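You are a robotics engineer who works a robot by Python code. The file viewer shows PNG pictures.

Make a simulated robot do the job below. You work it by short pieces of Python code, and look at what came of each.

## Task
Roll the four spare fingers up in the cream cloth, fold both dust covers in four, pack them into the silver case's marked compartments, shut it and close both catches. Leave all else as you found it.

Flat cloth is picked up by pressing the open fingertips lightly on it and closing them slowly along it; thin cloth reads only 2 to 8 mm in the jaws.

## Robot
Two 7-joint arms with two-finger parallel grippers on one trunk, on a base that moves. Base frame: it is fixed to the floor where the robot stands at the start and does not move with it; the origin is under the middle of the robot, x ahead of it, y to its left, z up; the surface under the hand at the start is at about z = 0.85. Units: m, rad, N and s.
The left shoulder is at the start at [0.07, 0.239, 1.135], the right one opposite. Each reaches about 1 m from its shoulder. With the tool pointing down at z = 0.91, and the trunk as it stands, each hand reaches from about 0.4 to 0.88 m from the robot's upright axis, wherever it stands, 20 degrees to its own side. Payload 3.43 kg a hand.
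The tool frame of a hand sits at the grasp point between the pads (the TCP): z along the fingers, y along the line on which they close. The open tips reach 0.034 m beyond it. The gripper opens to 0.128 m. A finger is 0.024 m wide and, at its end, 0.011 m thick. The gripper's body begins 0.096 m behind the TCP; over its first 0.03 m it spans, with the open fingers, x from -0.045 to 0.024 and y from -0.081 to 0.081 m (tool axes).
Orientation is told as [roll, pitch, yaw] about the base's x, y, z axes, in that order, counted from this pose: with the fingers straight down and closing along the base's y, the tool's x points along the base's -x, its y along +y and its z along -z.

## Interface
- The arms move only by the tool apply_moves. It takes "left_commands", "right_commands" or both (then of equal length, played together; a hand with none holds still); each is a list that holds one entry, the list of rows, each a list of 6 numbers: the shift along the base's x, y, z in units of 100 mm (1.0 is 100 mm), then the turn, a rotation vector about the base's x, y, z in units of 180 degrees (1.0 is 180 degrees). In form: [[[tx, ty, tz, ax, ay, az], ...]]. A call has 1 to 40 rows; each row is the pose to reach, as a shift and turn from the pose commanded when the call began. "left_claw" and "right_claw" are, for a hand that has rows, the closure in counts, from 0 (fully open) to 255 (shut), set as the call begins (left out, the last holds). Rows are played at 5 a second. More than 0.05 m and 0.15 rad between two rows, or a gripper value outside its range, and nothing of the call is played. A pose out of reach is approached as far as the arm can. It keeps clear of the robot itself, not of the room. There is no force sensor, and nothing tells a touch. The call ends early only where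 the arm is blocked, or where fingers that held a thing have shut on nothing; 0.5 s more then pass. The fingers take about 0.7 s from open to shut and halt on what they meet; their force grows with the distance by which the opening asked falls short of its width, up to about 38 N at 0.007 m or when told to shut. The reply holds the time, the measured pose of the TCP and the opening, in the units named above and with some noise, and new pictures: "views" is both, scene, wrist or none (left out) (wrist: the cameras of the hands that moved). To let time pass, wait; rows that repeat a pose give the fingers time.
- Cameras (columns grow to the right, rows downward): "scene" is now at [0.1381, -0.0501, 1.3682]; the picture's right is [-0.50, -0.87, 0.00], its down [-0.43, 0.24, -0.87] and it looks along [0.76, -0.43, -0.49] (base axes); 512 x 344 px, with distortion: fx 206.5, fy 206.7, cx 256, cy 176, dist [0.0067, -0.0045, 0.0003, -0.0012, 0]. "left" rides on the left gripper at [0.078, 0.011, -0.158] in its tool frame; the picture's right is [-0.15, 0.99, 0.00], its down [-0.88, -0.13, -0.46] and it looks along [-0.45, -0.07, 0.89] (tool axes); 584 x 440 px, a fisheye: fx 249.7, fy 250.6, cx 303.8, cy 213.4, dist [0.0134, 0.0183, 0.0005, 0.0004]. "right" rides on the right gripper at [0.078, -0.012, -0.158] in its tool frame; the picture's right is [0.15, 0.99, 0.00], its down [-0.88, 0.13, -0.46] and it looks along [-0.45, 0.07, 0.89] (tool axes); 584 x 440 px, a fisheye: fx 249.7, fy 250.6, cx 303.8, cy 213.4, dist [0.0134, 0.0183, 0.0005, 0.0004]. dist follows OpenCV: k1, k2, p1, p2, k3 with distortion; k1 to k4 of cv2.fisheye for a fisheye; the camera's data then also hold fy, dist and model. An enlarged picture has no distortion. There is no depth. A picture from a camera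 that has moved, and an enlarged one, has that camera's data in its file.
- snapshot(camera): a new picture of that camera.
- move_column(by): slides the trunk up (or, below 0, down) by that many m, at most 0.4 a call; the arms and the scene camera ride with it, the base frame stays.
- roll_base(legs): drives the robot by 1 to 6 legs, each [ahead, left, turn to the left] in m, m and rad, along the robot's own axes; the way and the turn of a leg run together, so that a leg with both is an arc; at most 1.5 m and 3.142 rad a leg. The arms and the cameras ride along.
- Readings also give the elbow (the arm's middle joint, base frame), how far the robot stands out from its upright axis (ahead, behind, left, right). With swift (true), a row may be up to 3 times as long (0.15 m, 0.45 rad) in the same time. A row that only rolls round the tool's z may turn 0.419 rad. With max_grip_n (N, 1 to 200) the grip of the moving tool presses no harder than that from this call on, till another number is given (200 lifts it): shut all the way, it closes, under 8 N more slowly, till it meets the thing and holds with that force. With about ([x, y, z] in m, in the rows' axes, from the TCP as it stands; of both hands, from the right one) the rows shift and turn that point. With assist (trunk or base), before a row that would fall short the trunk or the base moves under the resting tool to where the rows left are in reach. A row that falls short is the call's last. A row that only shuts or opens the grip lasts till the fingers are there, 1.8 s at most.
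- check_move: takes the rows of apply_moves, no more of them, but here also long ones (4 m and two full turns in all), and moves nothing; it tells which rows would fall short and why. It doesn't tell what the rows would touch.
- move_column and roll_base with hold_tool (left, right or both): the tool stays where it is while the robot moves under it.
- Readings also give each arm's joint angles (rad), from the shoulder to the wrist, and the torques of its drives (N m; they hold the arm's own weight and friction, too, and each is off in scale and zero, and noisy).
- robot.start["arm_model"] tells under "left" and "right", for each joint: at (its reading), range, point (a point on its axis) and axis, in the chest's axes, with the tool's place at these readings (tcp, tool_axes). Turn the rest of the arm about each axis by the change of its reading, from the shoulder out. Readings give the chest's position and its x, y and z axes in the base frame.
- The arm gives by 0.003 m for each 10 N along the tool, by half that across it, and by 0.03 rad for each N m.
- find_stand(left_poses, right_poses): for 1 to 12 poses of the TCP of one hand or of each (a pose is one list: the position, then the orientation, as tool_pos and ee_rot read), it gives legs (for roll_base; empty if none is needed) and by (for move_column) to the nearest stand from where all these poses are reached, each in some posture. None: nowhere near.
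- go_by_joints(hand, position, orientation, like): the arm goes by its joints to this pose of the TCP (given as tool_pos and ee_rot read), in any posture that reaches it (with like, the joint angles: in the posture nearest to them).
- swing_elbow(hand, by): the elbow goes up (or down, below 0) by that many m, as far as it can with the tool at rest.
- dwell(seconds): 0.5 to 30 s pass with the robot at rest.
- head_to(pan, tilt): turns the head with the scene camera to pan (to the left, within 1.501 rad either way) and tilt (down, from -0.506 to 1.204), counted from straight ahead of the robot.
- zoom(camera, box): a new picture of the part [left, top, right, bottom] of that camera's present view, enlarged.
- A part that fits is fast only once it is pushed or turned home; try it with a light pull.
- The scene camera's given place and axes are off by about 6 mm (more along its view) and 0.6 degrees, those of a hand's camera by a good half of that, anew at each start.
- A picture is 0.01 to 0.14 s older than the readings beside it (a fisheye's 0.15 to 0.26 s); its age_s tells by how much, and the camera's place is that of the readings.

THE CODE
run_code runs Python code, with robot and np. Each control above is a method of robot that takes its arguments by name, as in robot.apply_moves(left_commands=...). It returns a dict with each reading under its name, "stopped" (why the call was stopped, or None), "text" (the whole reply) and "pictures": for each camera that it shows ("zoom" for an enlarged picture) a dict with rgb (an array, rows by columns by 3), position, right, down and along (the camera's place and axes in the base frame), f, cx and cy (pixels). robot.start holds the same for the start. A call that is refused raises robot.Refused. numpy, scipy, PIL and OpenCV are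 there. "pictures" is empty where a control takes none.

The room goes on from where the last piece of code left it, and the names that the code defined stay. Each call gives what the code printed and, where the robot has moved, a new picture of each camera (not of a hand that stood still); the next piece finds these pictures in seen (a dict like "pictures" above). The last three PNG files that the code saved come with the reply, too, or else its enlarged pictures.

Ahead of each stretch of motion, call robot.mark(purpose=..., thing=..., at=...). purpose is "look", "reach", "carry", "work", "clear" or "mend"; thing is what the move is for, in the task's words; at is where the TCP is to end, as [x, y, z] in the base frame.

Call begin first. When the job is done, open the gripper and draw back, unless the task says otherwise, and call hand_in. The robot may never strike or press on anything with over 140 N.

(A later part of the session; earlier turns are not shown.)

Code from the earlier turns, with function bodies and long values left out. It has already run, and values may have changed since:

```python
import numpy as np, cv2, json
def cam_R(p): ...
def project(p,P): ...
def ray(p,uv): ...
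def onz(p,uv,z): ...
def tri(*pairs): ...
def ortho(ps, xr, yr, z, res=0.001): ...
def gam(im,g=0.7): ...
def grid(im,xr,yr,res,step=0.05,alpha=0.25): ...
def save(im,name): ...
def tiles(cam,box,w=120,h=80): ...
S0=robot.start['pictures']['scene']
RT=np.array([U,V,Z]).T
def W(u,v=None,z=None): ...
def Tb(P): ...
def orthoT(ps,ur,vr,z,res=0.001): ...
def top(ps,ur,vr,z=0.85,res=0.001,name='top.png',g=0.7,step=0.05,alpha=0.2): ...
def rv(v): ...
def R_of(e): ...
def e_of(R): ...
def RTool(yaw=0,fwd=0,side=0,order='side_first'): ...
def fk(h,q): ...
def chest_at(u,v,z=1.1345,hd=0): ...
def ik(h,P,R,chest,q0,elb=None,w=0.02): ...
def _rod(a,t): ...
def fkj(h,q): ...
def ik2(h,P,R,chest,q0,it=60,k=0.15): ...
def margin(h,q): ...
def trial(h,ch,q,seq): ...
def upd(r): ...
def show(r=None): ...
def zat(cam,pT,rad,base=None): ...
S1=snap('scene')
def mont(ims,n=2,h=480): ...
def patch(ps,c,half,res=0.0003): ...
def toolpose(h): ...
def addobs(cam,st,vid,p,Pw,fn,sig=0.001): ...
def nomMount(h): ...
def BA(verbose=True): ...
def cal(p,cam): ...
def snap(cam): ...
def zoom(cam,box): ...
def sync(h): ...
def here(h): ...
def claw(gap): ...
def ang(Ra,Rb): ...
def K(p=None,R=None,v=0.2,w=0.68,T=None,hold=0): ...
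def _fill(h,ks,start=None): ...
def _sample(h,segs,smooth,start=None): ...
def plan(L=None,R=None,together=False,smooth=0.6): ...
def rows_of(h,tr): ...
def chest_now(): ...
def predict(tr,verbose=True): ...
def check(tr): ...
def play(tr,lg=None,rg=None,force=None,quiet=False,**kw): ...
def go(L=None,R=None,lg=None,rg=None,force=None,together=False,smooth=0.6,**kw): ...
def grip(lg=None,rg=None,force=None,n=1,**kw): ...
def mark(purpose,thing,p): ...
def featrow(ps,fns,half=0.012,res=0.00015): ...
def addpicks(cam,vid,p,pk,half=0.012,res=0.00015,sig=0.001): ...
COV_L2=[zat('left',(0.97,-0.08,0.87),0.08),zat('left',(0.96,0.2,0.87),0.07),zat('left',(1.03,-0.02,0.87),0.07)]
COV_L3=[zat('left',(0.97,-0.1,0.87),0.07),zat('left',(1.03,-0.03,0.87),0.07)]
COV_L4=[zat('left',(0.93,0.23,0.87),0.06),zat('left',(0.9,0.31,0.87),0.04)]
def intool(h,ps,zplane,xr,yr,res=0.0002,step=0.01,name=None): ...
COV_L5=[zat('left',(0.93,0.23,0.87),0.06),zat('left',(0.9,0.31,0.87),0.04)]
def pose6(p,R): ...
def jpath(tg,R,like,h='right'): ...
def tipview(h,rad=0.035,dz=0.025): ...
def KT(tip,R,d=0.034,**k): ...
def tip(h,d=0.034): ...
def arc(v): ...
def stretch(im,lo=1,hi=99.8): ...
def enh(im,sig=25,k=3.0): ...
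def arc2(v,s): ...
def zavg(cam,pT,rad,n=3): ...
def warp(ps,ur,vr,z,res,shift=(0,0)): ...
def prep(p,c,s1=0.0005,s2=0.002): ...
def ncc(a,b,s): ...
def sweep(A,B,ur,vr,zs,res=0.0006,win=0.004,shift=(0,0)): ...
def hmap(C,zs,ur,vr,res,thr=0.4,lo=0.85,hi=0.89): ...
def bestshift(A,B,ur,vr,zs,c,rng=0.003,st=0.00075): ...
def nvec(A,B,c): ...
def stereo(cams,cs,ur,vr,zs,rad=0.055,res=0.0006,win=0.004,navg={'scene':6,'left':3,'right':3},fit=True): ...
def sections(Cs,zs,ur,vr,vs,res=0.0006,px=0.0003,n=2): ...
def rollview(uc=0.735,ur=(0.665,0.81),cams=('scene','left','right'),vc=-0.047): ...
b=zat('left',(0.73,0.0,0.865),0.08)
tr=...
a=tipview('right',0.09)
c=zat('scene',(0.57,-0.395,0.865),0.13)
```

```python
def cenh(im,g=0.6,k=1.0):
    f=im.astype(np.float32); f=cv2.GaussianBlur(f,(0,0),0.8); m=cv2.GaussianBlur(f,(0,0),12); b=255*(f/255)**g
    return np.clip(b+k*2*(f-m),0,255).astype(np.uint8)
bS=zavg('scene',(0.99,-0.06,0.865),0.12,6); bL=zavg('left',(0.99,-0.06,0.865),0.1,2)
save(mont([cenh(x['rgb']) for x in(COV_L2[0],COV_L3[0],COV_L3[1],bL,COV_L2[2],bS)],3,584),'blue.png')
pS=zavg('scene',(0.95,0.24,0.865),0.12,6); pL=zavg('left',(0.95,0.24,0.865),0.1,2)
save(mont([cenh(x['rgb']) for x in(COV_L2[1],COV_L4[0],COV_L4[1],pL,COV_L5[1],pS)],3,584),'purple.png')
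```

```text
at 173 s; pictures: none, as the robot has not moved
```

View /workdir/runs/start0/blue.png

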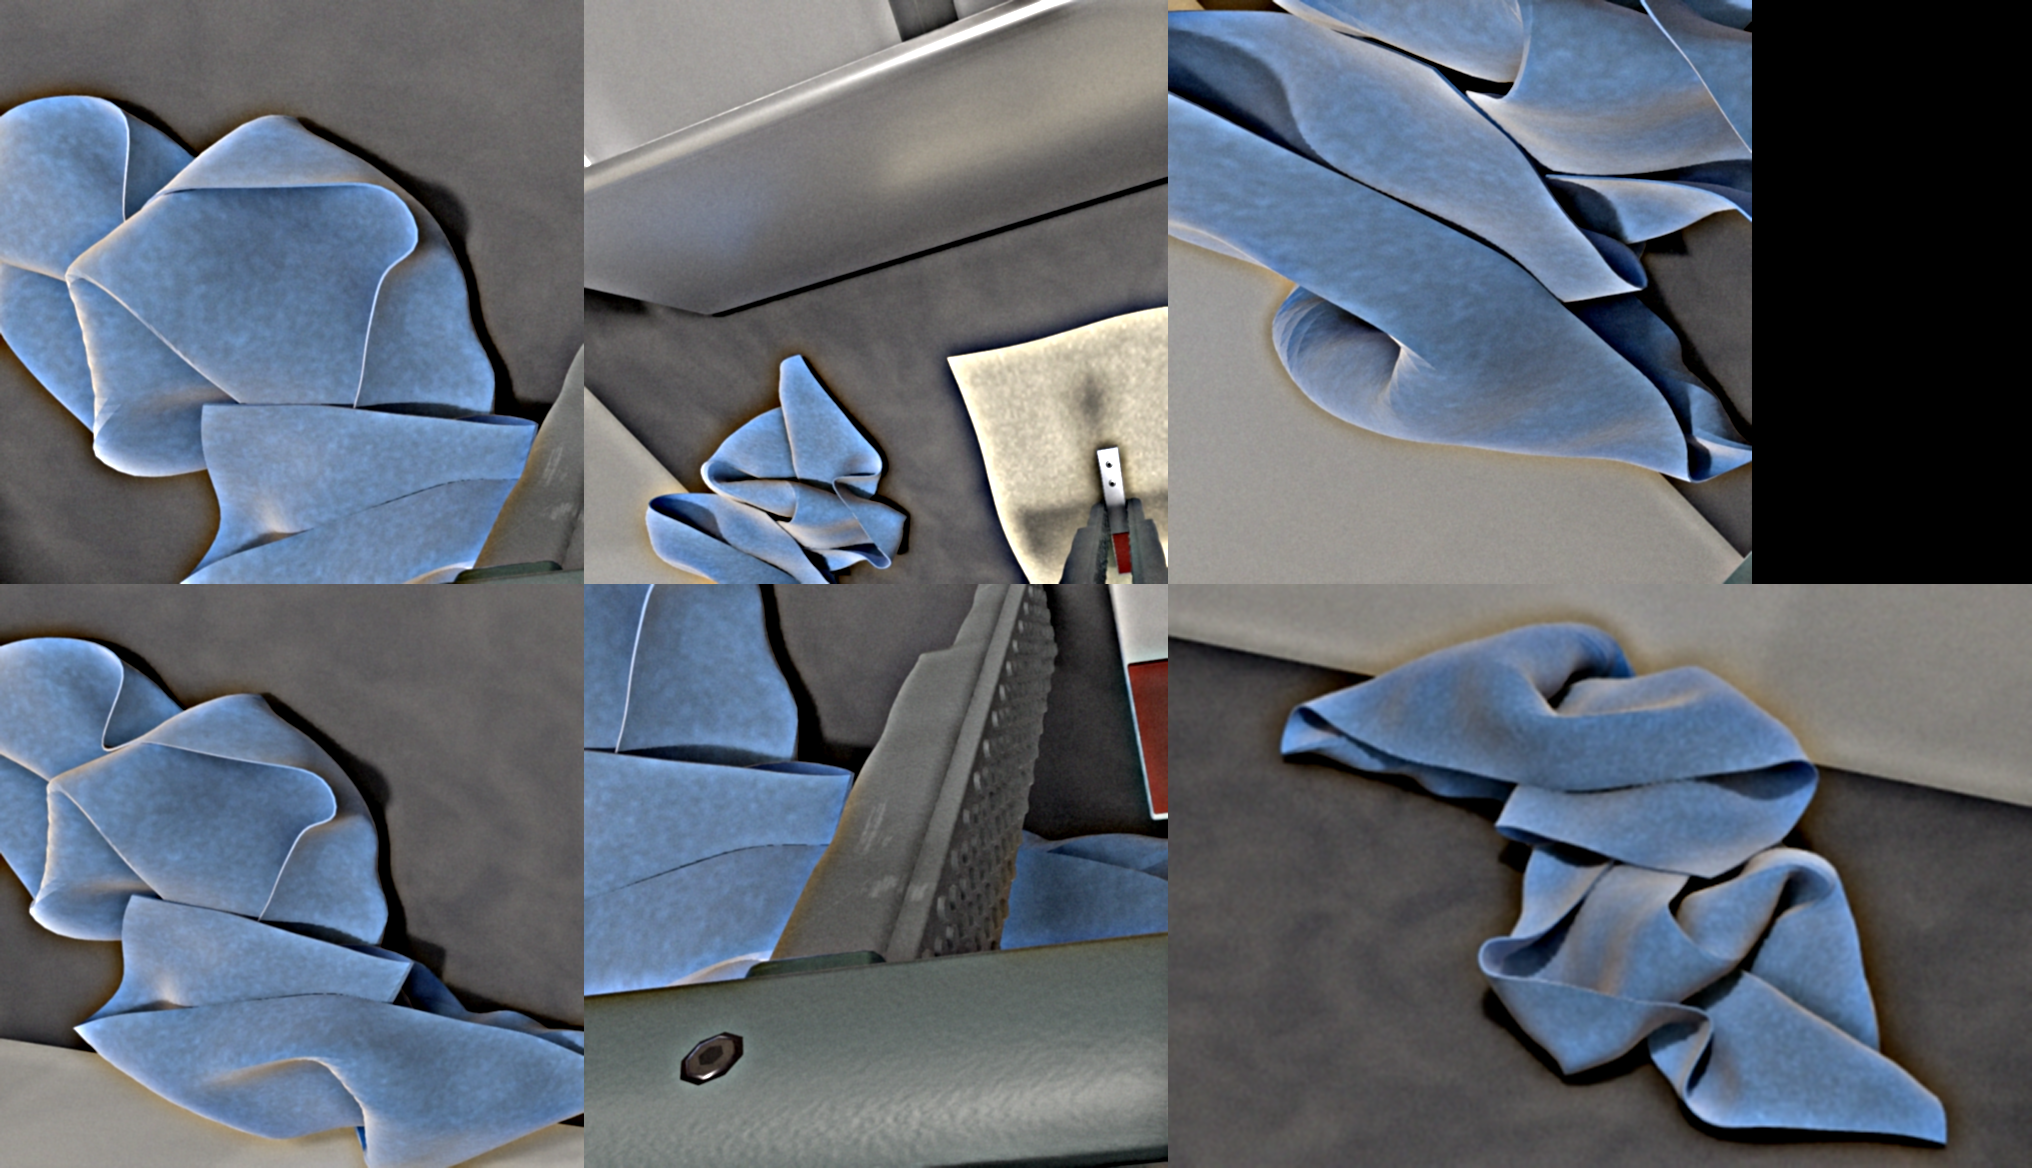

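View /workdir/runs/start0/purple.png

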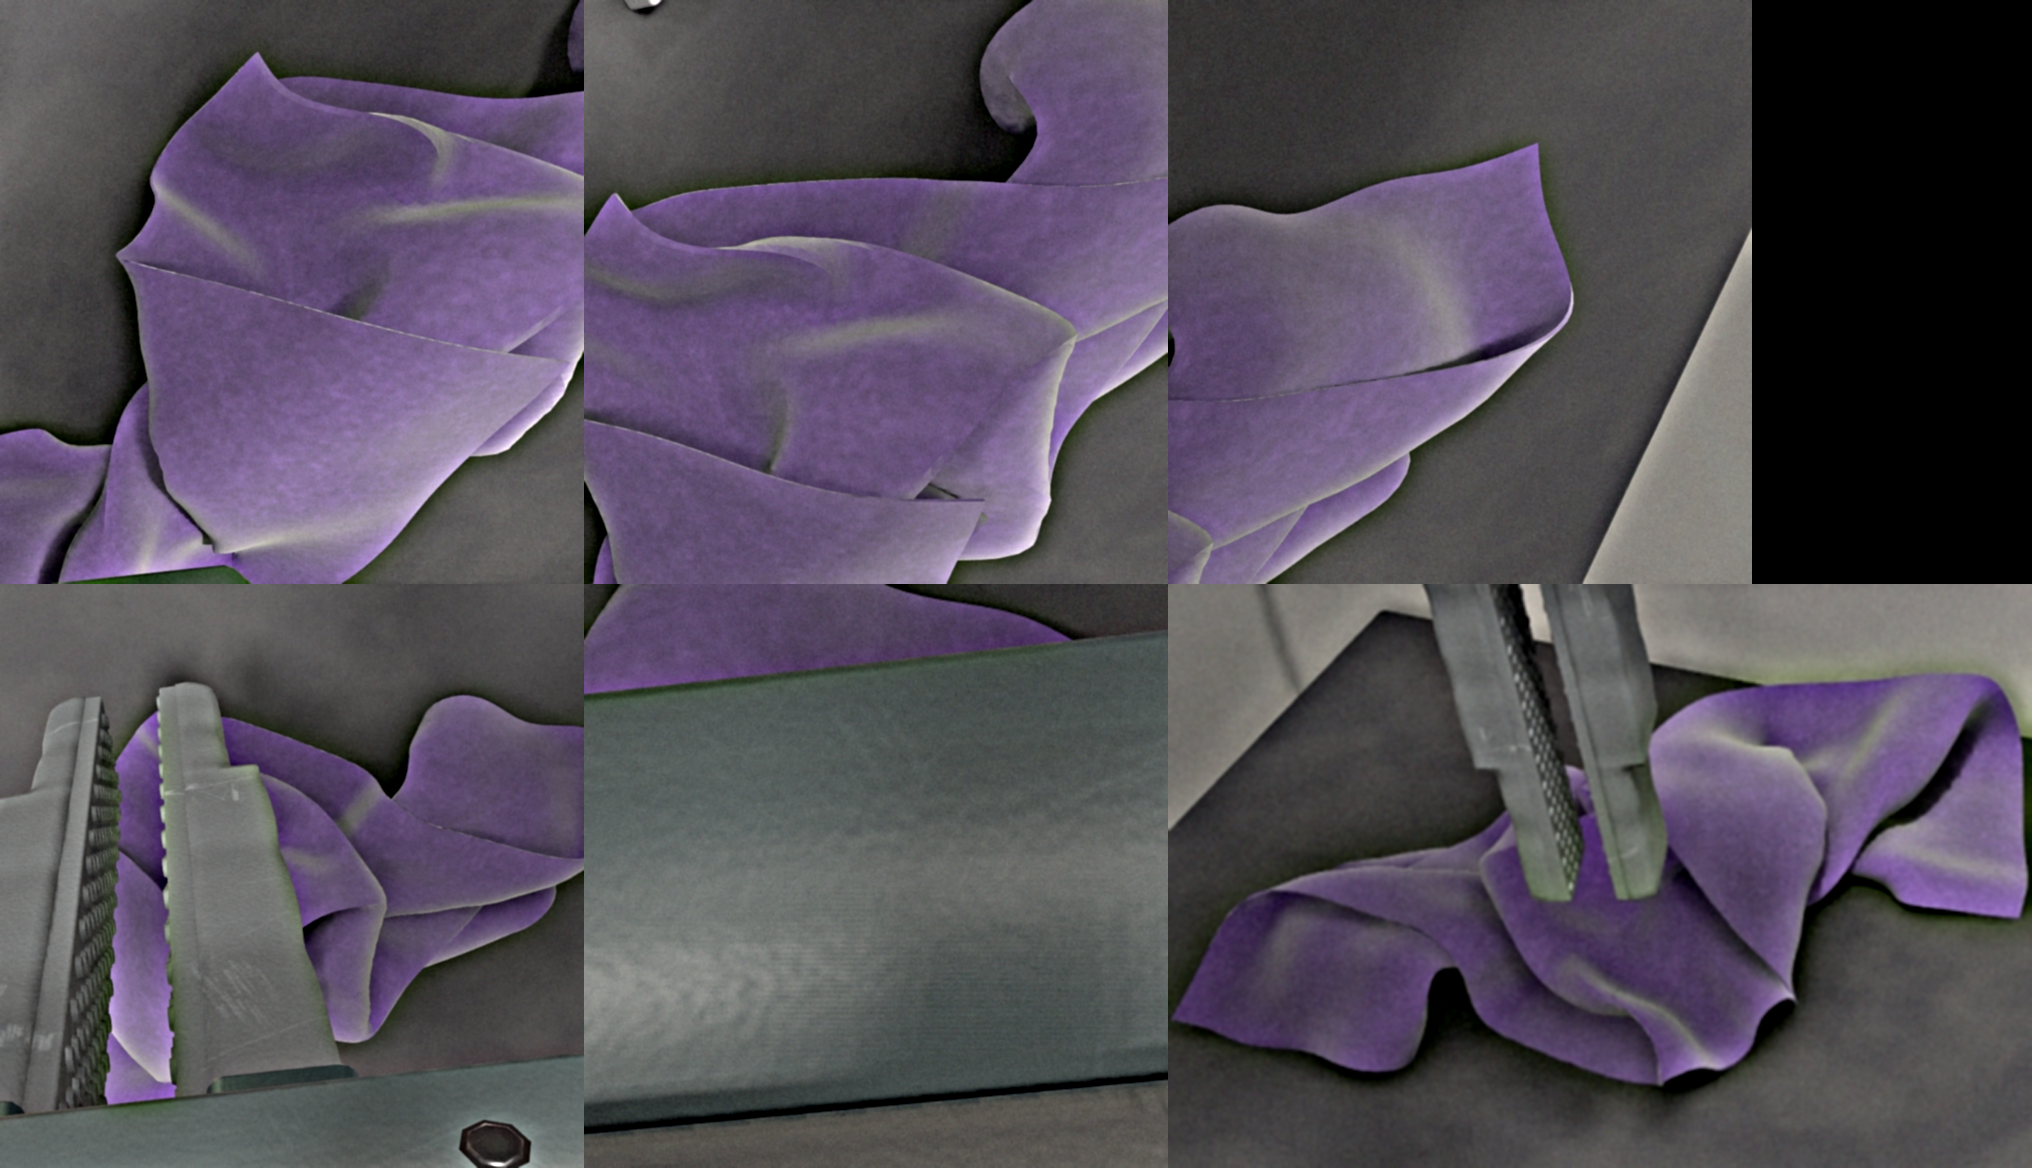

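```python
def recal(p,cam): return cal(p['raw'],cam)
k=bS['rgb'].shape[0]/584
A0=recal(COV_L2[0],'left'); A1=recal(COV_L3[1],'left')
def t3(*a):
    X,e=tri(*a); return Tb(X).round(4),np.round(e,4)
print('corner',t3((A0,(203,405)),(bL,(131,312)),(bS,(544*k,293*k)),(A1,(1435-1168,68))))
print('front edge end',t3((A0,(534,424)),(bL,(410,963-584)),(bS,((1497-1168)*k,(829-584)*k)),(A1,(1644-1168,288))))
print('rear loop',t3((bL,(76,1028-584)),(bS,((1816-1168)*k,(770-584)*k))))
cs=[(1.01,-0.06,0.88)]
bL2=prep(zavg('left',cs[0],0.06,3),cs[0]); bS2=prep(zavg('scene',cs[0],0.06,8),cs[0])
ims=[top([A0],(0.95,1.07),(-0.14,0.0),z=0.883,res=0.0003,name=None,step=0.02),top([bL2],(0.95,1.07),(-0.14,0.0),z=0.883,res=0.0003,name=None,step=0.02),top([bS2],(0.95,1.07),(-0.14,0.0),z=0.883,res=0.0003,name=None,step=0.02,g=0.55)]
save(mont(ims,3,400),'b1.png')
# room corner / door plane
def azline(p,uvs):
    d=Tb(ray(p,uvs)).mean(0); return Tb(p['position'])[:2],d[:2]/np.linalg.norm(d[:2])
o1,d1=azline(cal(S1,'scene'),[(128,50),(150,85)]); o0=Tb(cal(S0,'scene')['position'])[:2]; d0=Tb([1.16,0.245,0])[:2]-Tb(S0['position'])[:2]
print('room corner',o1+d1*np.linalg.solve(np.array([d1,-d0]).T,o0-o1)[0])
```

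```text
corner (array([ 0.9822, -0.0985,  0.8876]), array([0.0006, 0.0006, 0.0004, 0.001 ]))
front edge end (array([ 1.0043, -0.0221,  0.8693]), array([0.0004, 0.0006, 0.0007, 0.0007]))
rear loop (array([ 1.0341, -0.1195,  0.8961]), array([0.0009, 0.0009]))
room corner [0.9461 0.3835]
at 173 s; pictures: b1.png
```

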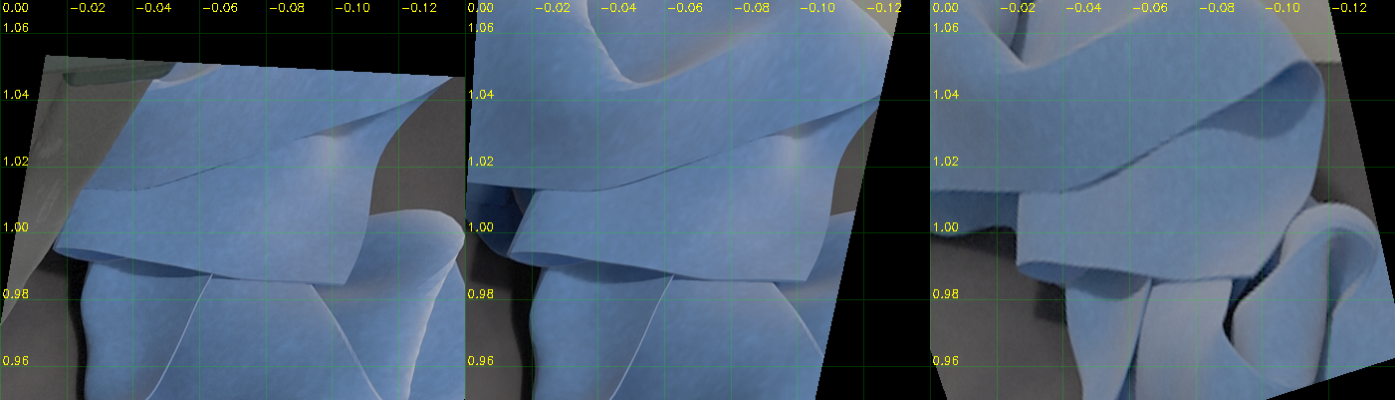

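```python
p=tip('right'); mark('clear','finger roll',(p[0],p[1],0.96))
grip(rg=0.072,force=200)
go(R=[KT((p[0]+0.002,p[1],0.915),RTool(90,2),v=0.1)],smooth=0.4)
tr=plan(R=[KT((0.62,-0.36,0.965),RTool(75),v=0.15),KT((0.86,-0.19,0.955),RTool(5),v=0.2),KT((0.922,-0.172,0.91),RTool(0),v=0.1)]); predict(tr); print(check(tr))
mark('reach','blue dust cover',Tb(tr['right'][-1][0]))
play(tr,rg=0.045)
a=zavg('right',(0.935,-0.165,0.856),0.04,2); b=zavg('scene',(0.935,-0.165,0.856),0.04,6); c=zat('scene',(0.575,-0.395,0.865),0.13)
save(mont([cenh(a['rgb']),cenh(b['rgb']),enh(c['rgb'],k=0.8)],3,420),'b2.png')
```

```text
r at [ 0.5674 -0.3951  0.8889] err mm [-0.6 -0.1  0.1] 0.004 gap 0.0723 elb [ 0.65 -0.71  1.23] q [ 1.55  0.6  -2.05  2.48  1.16 -1.29  0.37] t 174.2
r at [ 0.5706 -0.3949  0.9491] err mm [-0.6  0.1  0.1] 0.006 gap 0.0723 elb [ 0.65 -0.71  1.29] q [ 1.69  0.62 -1.98  2.51  1.38 -1.29  0.32] t 176.1
right rows 19 model err 0.005 margin 0.03 elbow v max -0.43 zmin 1.23 q [ 1.54 -0.05 -1.75  0.93  1.65 -1.4   0.98]
every row is in reach
r at [ 0.9215 -0.1715  0.9439] err mm [-0.5  0.5 -0.1] 0.006 gap 0.0452 elb [ 0.71 -0.43  1.25] q [ 1.58 -0.05 -1.84  0.96  1.74 -1.35  0.99] t 180.4
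at 180 s; pictures: scene, right, b2.png
```

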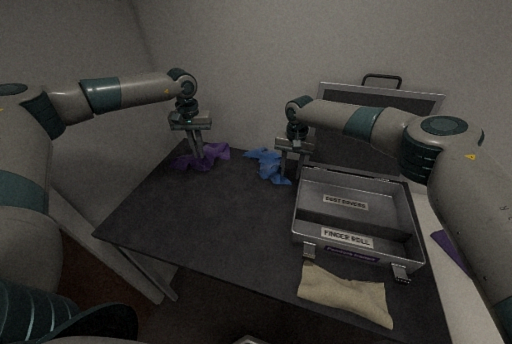

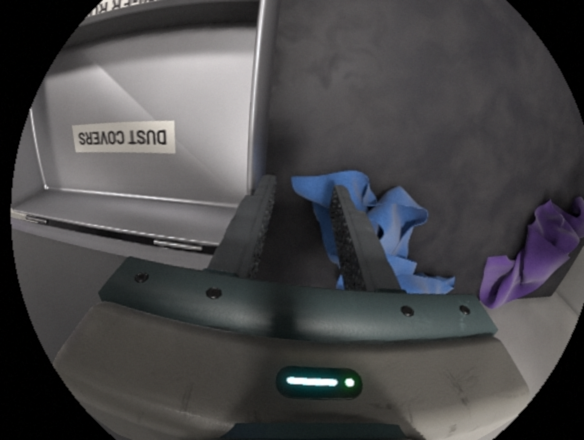

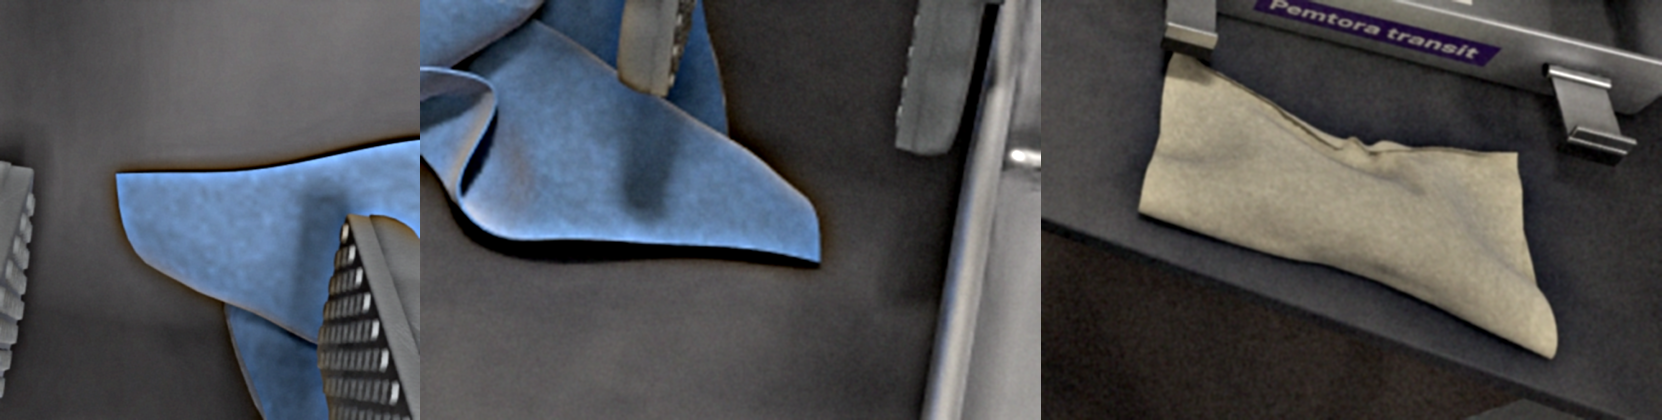

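```python
ka=584/420; kb=346/420
cB,e=t3((a,(117*ka,174*ka)),(b,(401*kb,262*kb))); print(cB,e)
print(t3((a,(226*ka,302*ka)),(b,(308*kb,138*kb))))
def RY(yaw,lean=0,tilt=0):
    """yaw about z; lean: about the tool's x (hand leans toward its +y); tilt: about the tool's y (hand leans toward the camera side, +x)"""
    return RTool(yaw)@rv([np.radians(lean),0,0])@rv([0,-np.radians(tilt),0])
Rt=RY(-30,-5); print(Tb(Rt.T))
dn=Tb(RTool(-30)[:,1]); c0=cB+dn*0.0095; print(c0)
tr=plan(R=[KT((c0[0],c0[1],0.875),Rt,v=0.06),KT((c0[0],c0[1],0.856),Rt,v=0.04),KT((c0[0],c0[1],0.851),Rt,v=0.02)],smooth=0.4); predict(tr); print(check(tr))
```

```text
[ 0.9289 -0.1854  0.8517] [0.0014 0.0014]
(array([ 0.9464, -0.1606,  0.8651]), array([0.0007, 0.0007]))
[[-0.866   0.5     0.    ]
 [ 0.4981  0.8627  0.0872]
 [ 0.0436  0.0755 -0.9962]]
[ 0.9336 -0.1772  0.8517]
right rows 10 model err 0.000 margin 0.35 elbow v max -0.43 zmin 1.20 q [ 1.45 -0.   -1.77  0.96  1.6  -1.25  1.49]
every row is in reach
at 180 s; pictures: scene
```

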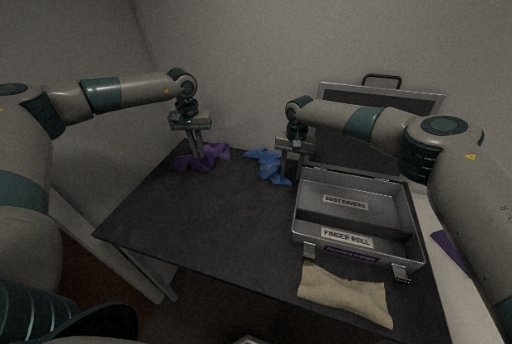

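```python
TRc=[zat('right',p,0.07) for p in[(0.93,-0.25,0.92),(0.8,-0.25,0.92),(0.95,-0.4,0.92),(0.8,-0.4,0.92),(0.95,-0.53,0.92)]]+[snap('right')]
TSc=tiles('scene',[285,160,430,270],w=90,h=60)
ims=[top(x,(0.66,1.02),(-0.60,-0.19),z=0.923,res=0.0006,name=None,step=0.02,alpha=0.12) for x in(TRc,TSc)]
save(mont(ims,2,600),'c1.png')
P,R=toolpose('right'); zf=zat('right',Tb(P+R@np.array([0.012,-0.035,-0.02])),0.06)
ys=np.arange(-0.06,0.0,0.0002); zz_=np.arange(-0.09,0.04,0.0002); Y,Zz=np.meshgrid(ys,zz_); Pw=P+np.stack([np.full_like(Y,0.012),Y,Zz],-1)@R.T; uv=project(zf,Pw).astype(np.float32)
im=gam(cv2.remap(zf['rgb'],uv[...,0],uv[...,1],cv2.INTER_CUBIC),0.5).copy()
for y in np.arange(-0.06,0,0.01): cv2.line(im,(int((y+0.06)/0.0002),0),(int((y+0.06)/0.0002),650),(0,255,0),1)
for z_ in np.arange(-0.086,0.04,0.02): cv2.line(im,(0,int((z_+0.09)/0.0002)),(300,int((z_+0.09)/0.0002)),(0,255,0),1)
save(im,'f1.png')
```

```text
at 180 s; pictures: c1.png, f1.png
```

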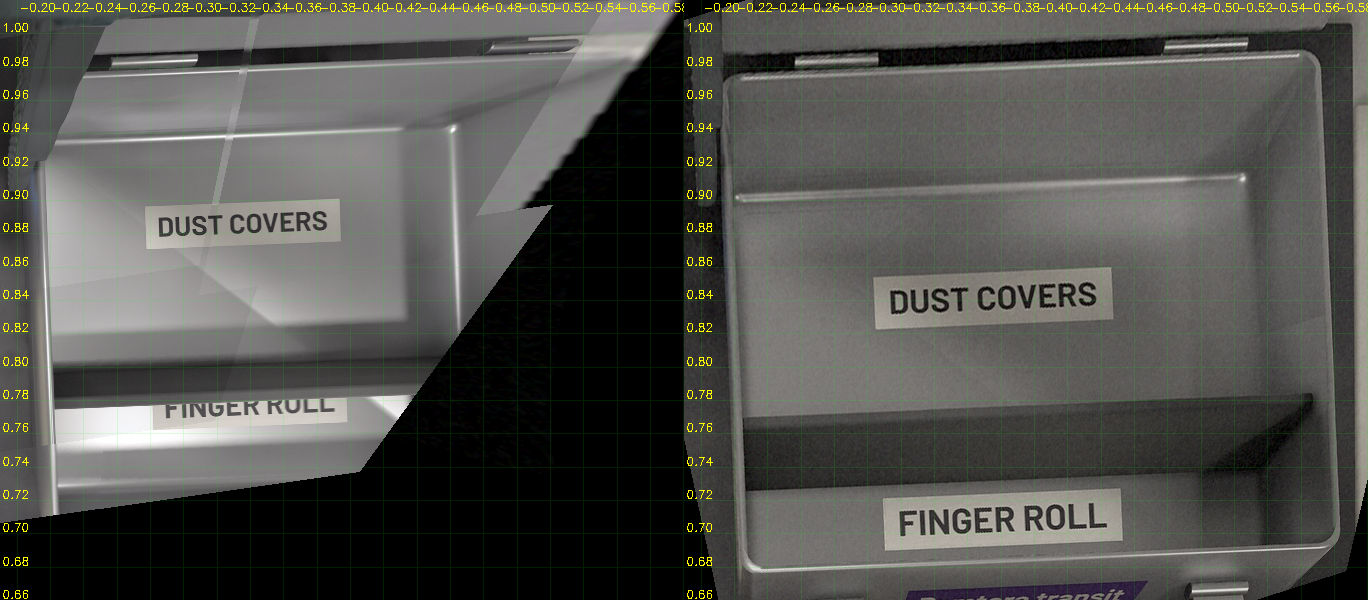

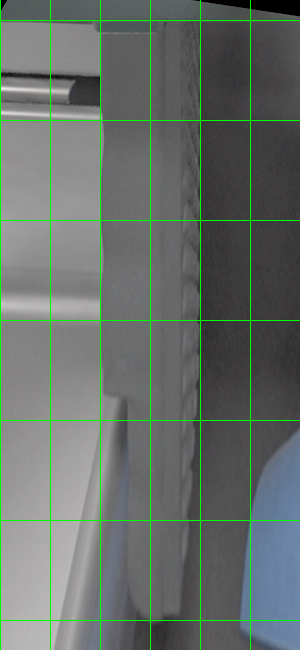

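```python
Rt=RTool(-35); dn=Tb(Rt[:,1]); c0=cB+dn*0.0095
mark('reach','blue dust cover',(c0[0],c0[1],0.885))
go(R=[KT((c0[0],c0[1]+0.002,0.88),Rt,v=0.06),KT((c0[0],c0[1],0.857),Rt,v=0.04),KT((c0[0],c0[1],0.8508),Rt,v=0.02)],rg=0.023,force=200,smooth=0.4)
a0=tipview('right',0.025)
c1=c0+dn*0.008
mark('work','blue dust cover',(c1[0],c1[1],0.885))
go(R=[KT((c1[0],c1[1],0.851),Rt,T=0.8)],rg=0,force=25,smooth=0.4)
save(mont([cenh(a0['rgb']),cenh(tipview('right',0.025)['rgb']),cenh(zavg('scene',(0.935,-0.17,0.86),0.035,4)['rgb'])],3,400),'b2.png')
```

```text
r at [ 0.9342 -0.1768  0.8871] err mm [-0.2  0.8  2.3] 0.005 gap 0.0234 elb [ 0.7  -0.42  1.22] q [ 1.5  -0.09 -1.89  0.84  1.72 -1.28  1.53] t 182.7
r at [ 0.9389 -0.1709  0.8871] err mm [-0.1  0.2  2.1] 0.006 gap 0.0 elb [ 0.7  -0.4   1.21] q [ 1.49 -0.12 -1.88  0.77  1.73 -1.3   1.5 ] t 184.7
at 185 s; pictures: scene, right, b2.png
```

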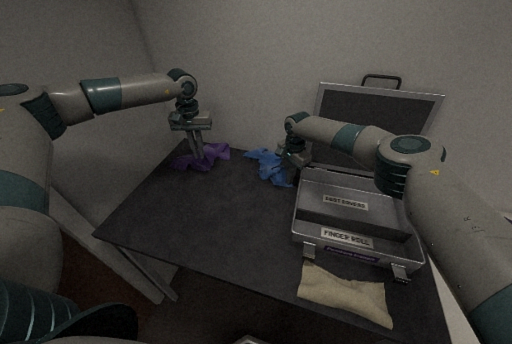

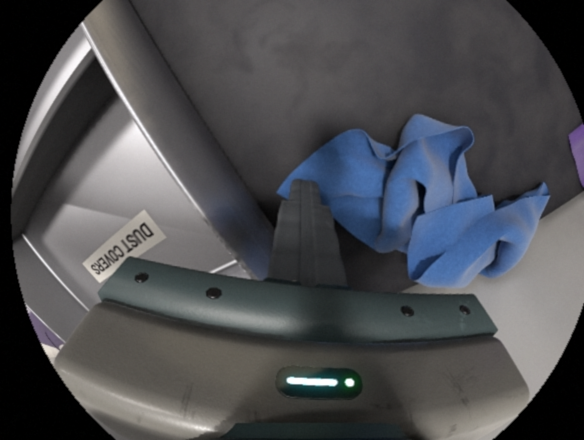

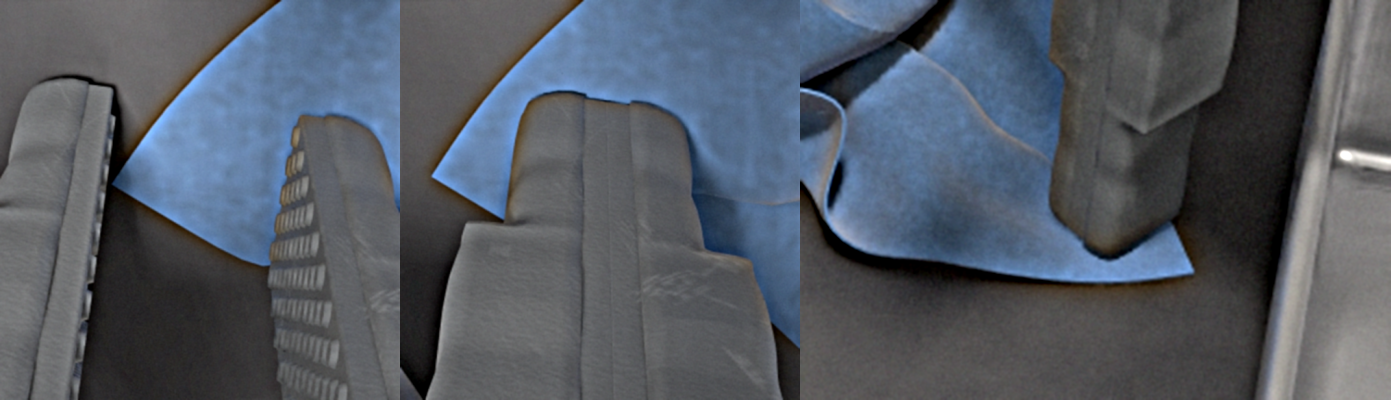

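```python
Rt=RY(-72,-10); dn=Tb(RTool(-72)[:,1]); c0=np.array([0.9365,-0.173,0])
mark('mend','blue dust cover',(c0[0],c0[1],0.885))
p=tip('right')
tr=plan(R=[KT((p[0],p[1],0.868),RTool(-38),v=0.05)],smooth=0.4); play(tr,quiet=True)
tr=plan(R=[KT((c0[0]-0.001,c0[1],0.868),Rt),KT((c0[0],c0[1],0.857),Rt,v=0.04),KT((c0[0],c0[1],0.8522),Rt,v=0.02)],smooth=0.4); predict(tr)
play(tr,rg=0.025,force=200)
save(mont([cenh(tipview('right',0.025)['rgb']),cenh(zavg('scene',(0.935,-0.17,0.86),0.035,4)['rgb'])],3,400),'b2.png')
```

```text
right rows 10 model err 0.000 margin 0.30 elbow v max -0.41 zmin 1.21 q [ 1.48  0.02 -1.82  1.1   1.47 -1.18  2.38]
r at [ 0.9302 -0.1751  0.8886] err mm [-0.7 -0.3  2.9] 0.007 gap 0.0251 elb [ 0.71 -0.45  1.24] q [ 1.56 -0.   -1.97  1.11  1.6  -1.09  2.4 ] t 188.8
at 189 s; pictures: scene, right, b2.png
```

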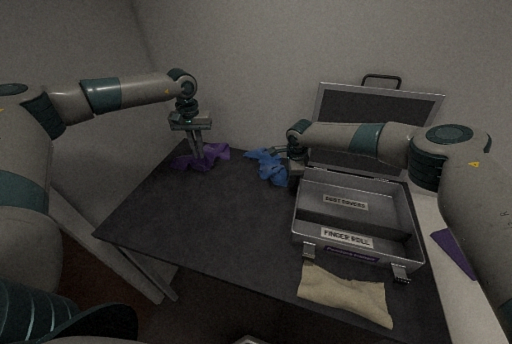

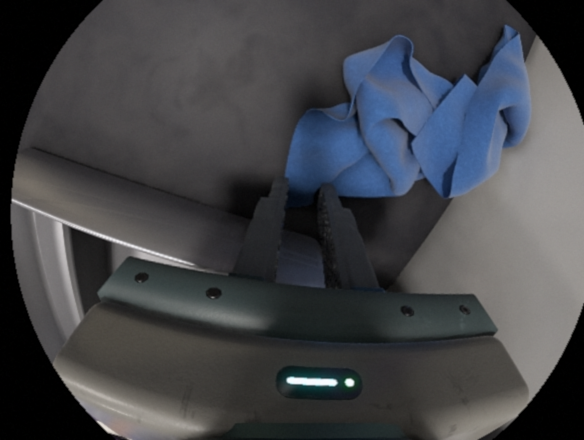

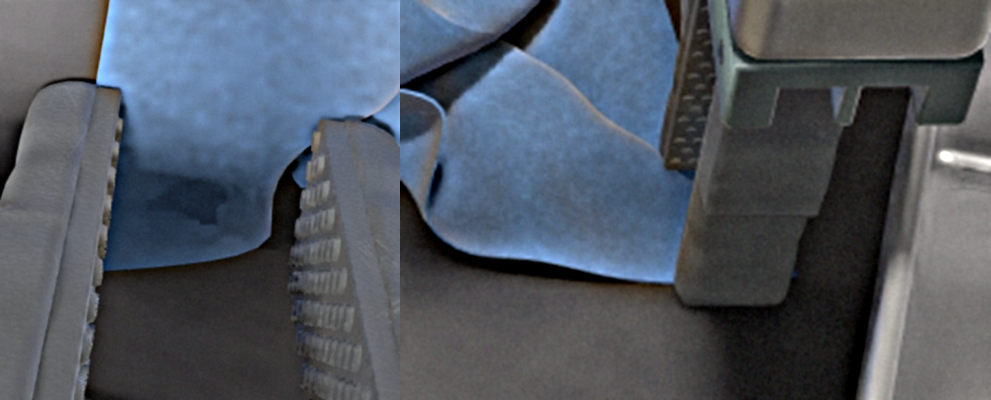

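```python
c1=c0+dn*0.003
mark('work','blue dust cover',(c1[0],c1[1],0.885))
go(R=[KT((c1[0],c1[1],0.8515),Rt,T=0.8)],rg=0,force=25,smooth=0.4)
save(mont([cenh(tipview('right',0.025)['rgb']),cenh(zavg('scene',(0.935,-0.17,0.86),0.035,4)['rgb'])],3,400),'b2.png')
```

```text
r at [ 0.9319 -0.1743  0.8865] err mm [-1.9 -0.4  1.5] 0.006 gap 0.0003 elb [ 0.71 -0.45  1.24] q [ 1.56 -0.01 -1.97  1.1   1.6  -1.09  2.39] t 195.1
at 195 s; pictures: scene, right, b2.png
```

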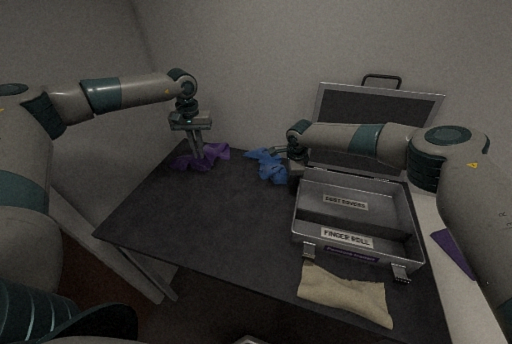

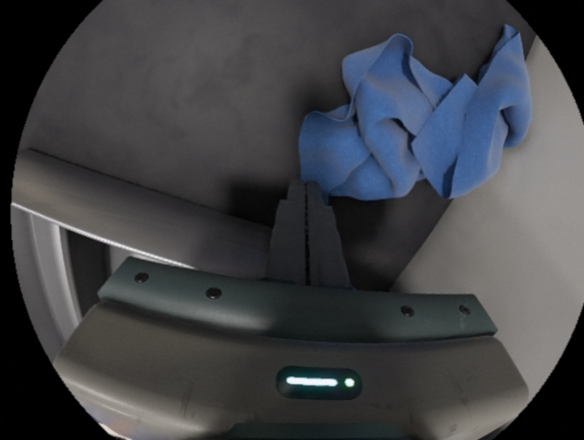

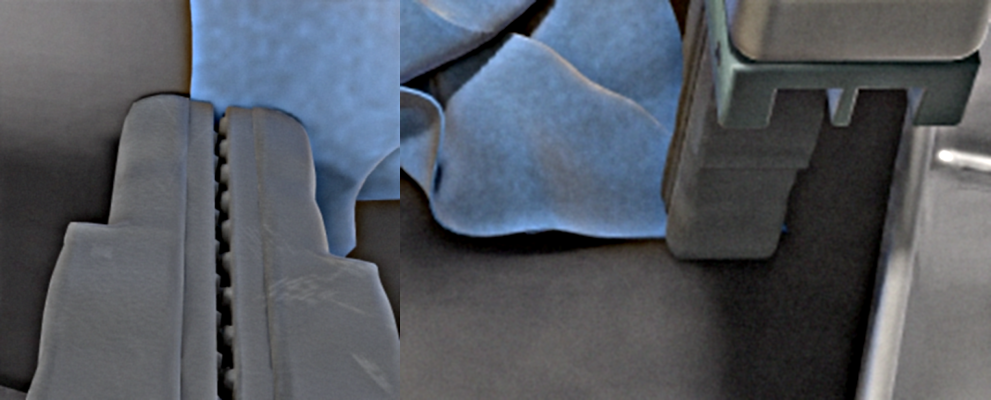

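```python
p=tip('right'); mark('mend','blue dust cover',(0.95,-0.175,0.885))
go(R=[KT((p[0]+0.003,p[1],0.87),RY(-74,-6),v=0.05)],smooth=0.4,quiet=True)
go(R=[KT((0.948,-0.175,0.876),RTool(-80),T=0.6)],rg=0.048,force=200,smooth=0.4)
a=zavg('right',(0.945,-0.17,0.856),0.04,2)
save(mont([top([a],(0.91,0.99),(-0.21,-0.13),z=0.855,res=0.0002,name=None,step=0.01),cenh(zavg('scene',(0.945,-0.17,0.86),0.04,4)['rgb'])],2,400),'b2.png')
```

```text
r at [ 0.9483 -0.1746  0.9099] err mm [ 0.3  0.4 -0.1] 0.005 gap 0.0479 elb [ 0.7  -0.4   1.23] q [ 1.52 -0.12 -1.89  0.75  1.77 -1.32  2.25] t 198.6
at 199 s; pictures: scene, right, b2.png
```

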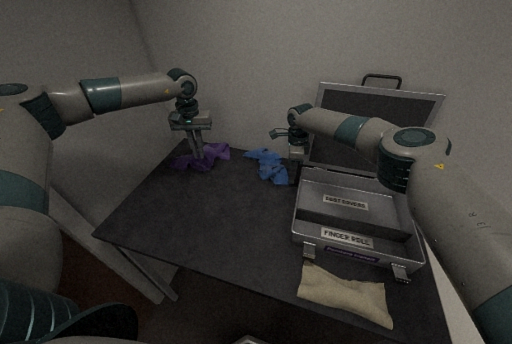

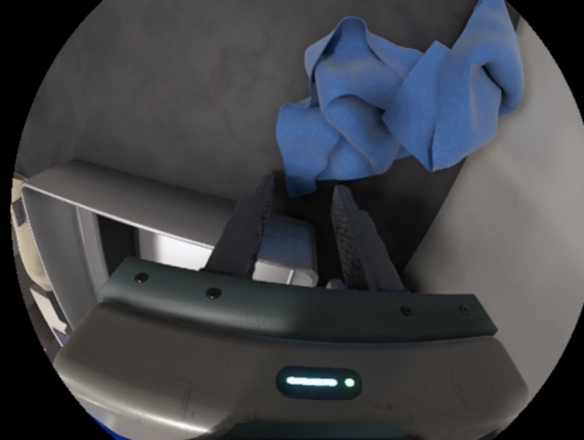

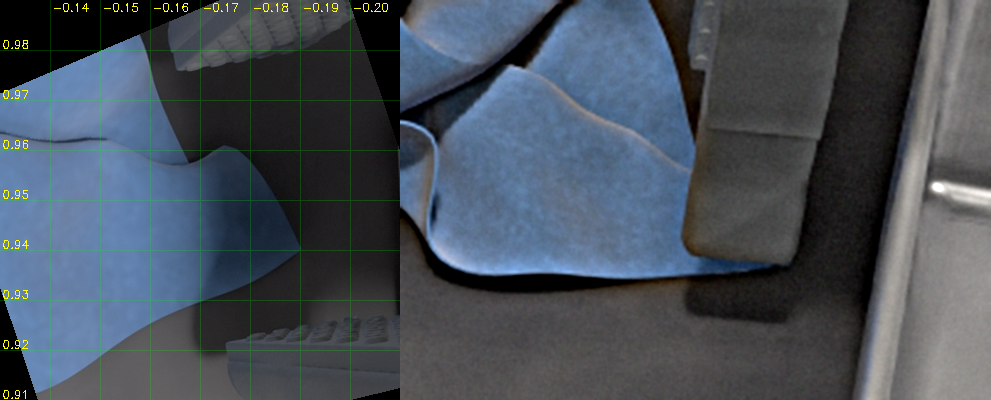

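```python
Rt=RTool(-80)
go(R=[KT((0.946,-0.1785,0.857),Rt,v=0.04),KT((0.946,-0.1785,0.8503),Rt,v=0.02)],smooth=0.4)
mark('work','blue dust cover',(0.946,-0.1785,0.885))
grip(rg=0,force=25)
save(mont([cenh(tipview('right',0.03)['rgb']),cenh(zavg('scene',(0.94,-0.165,0.86),0.04,4)['rgb'])],3,400),'b2.png')
```

```text
r at [ 0.9465 -0.1781  0.8862] err mm [0.5 0.4 1.9] 0.005 gap 0.0479 elb [ 0.7  -0.4   1.21] q [ 1.49 -0.12 -1.89  0.74  1.74 -1.3   2.24] t 200.0
r at [ 0.9472 -0.1783  0.8863] err mm [1.2 0.2 2. ] 0.005 gap 0.0023 elb [ 0.7  -0.4   1.21] q [ 1.48 -0.12 -1.89  0.73  1.75 -1.3   2.24] t 202.4
at 202 s; pictures: scene, right, b2.png
```

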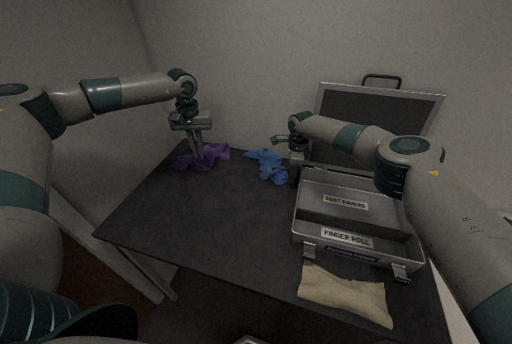

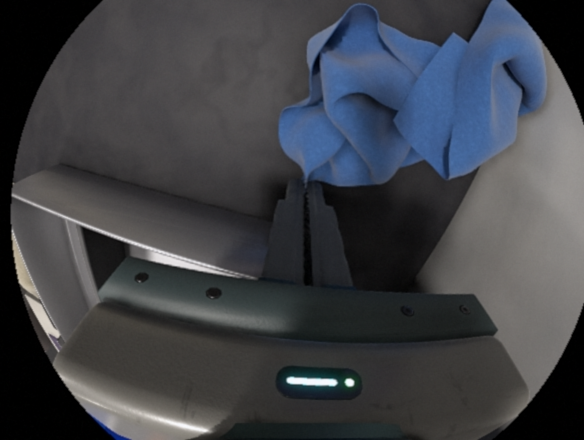

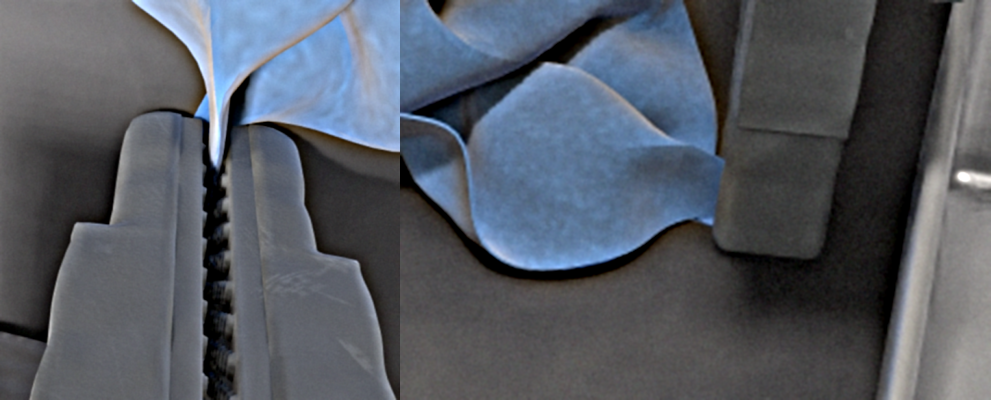

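```python
def RD(az,pitch,cam='up',roll=0):
    """tool pointing along azimuth az, pitched down by pitch (deg); camera above or below the axis; roll about the tool axis"""
    a,p=np.radians(az),np.radians(pitch); z=np.array([np.cos(a)*np.cos(p),np.sin(a)*np.cos(p),-np.sin(p)]); x=np.array([np.cos(a)*np.sin(p),np.sin(a)*np.sin(p),np.cos(p)])*(1 if cam=='up' else -1)
    return RT@np.array([x,np.cross(z,x),z]).T@rv([0,0,np.radians(roll)])
tr=plan(R=[KT((0.935,-0.165,0.92),RTool(-70),v=0.12),KT((0.87,-0.13,1.08),RD(-25,72,'down'),v=0.16),KT((0.80,-0.12,1.33),RD(32,38,'down'),v=0.16)],
        L=[K(None,T=0.8),KT((0.82,0.13,1.02),RD(-110,65,'up')),KT((0.77,0.06,1.07),RD(-70,35,'up'))])
predict(tr); print(check(tr))
```

```text
left rows 21 model err 0.000 margin 0.45 elbow v max 0.42 zmin 1.24 q [ 1.47  1.4  -1.53  1.94 -0.86  0.84 -0.99]
right rows 21 model err 0.000 margin 0.28 elbow v max -0.40 zmin 1.21 q [ 2.14  0.29 -1.51  1.98  1.3  -1.22  1.31]
every row is in reach
at 202 s; pictures: scene
```

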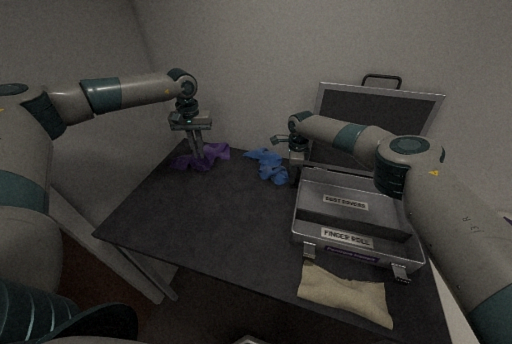

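```python
tr=plan(R=[KT((0.935,-0.165,0.92),RTool(-70),v=0.12),KT((0.87,-0.13,1.08),RD(-25,72,'down'),v=0.16),KT((0.80,-0.12,1.33),RD(32,38,'down'),v=0.14)])
mark('carry','blue dust cover',Tb(tr['right'][-1][0]))
play(tr)
```

```text
r at [ 0.7777 -0.1332  1.3512] err mm [0.4 1.  0.3] 0.003 gap 0.0023 elb [ 0.61 -0.57  1.52] q [ 2.25  0.28 -1.62  1.98  1.34 -1.12  1.35] t 207.3
at 208 s; pictures: scene, right
```

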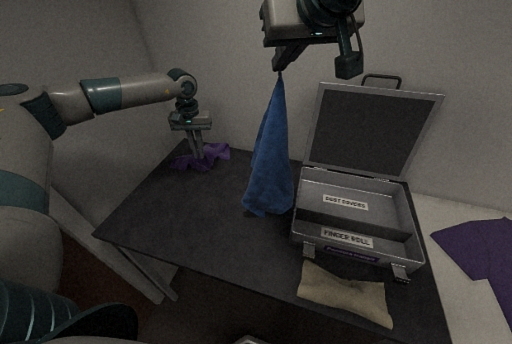

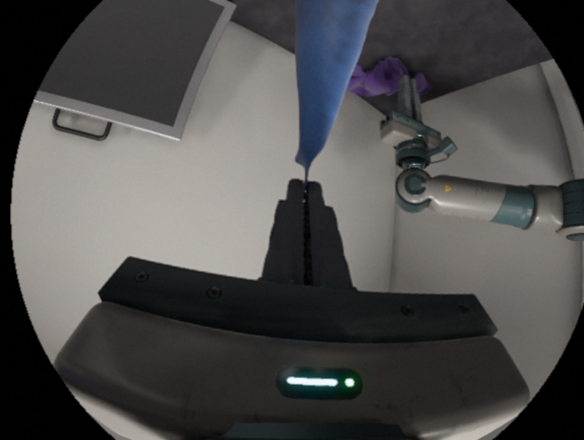

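```python
hS=zavg('scene',(0.79,-0.12,1.0),0.13,6); hS2=zavg('scene',(0.80,-0.12,1.2),0.14,6); L_=snap('left'); hL=zavg('left',(0.79,-0.12,0.97),0.07,3)
save(mont([cenh(hS2['rgb']),cenh(hS['rgb']),cenh(hL['rgb'])],3,500),'b2.png'); save(L_['rgb'],'b3.png')
```

```text
at 212 s; pictures: b2.png, b3.png
```

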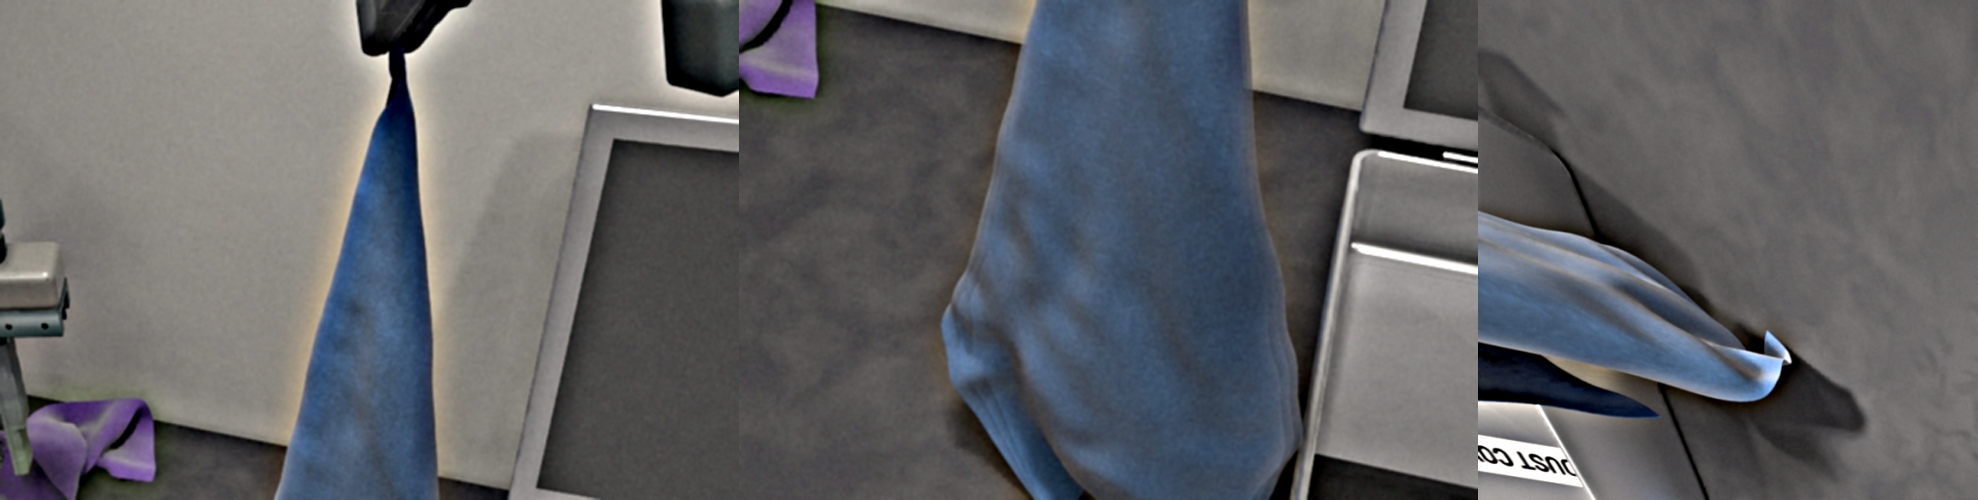

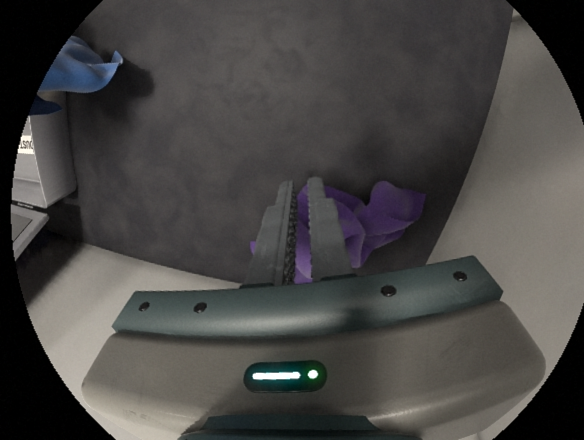

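```python
show()
```

```text
l tcp [0.8604 0.1702 0.9988] gap 0.0106 q [ 1.64  0.96 -1.72  1.54 -1.53  1.48 -2.21] elb [0.557 0.325 1.269]
r tcp [ 0.7777 -0.1332  1.3512] gap 0.0023 q [ 2.25  0.28 -1.62  1.98  1.34 -1.12  1.35] elb [ 0.611 -0.571  1.517]
t 207.3 stopped None
at 212 s; pictures: none, as the robot has not moved
```

```python
S=snap('scene'); Lp=snap('left'); Rp=snap('right')
save(mont([gam(S['rgb']),gam(Lp['rgb']),gam(Rp['rgb'])],2,520),'a.png')
```

```text
at 212 s; pictures: a.png
```

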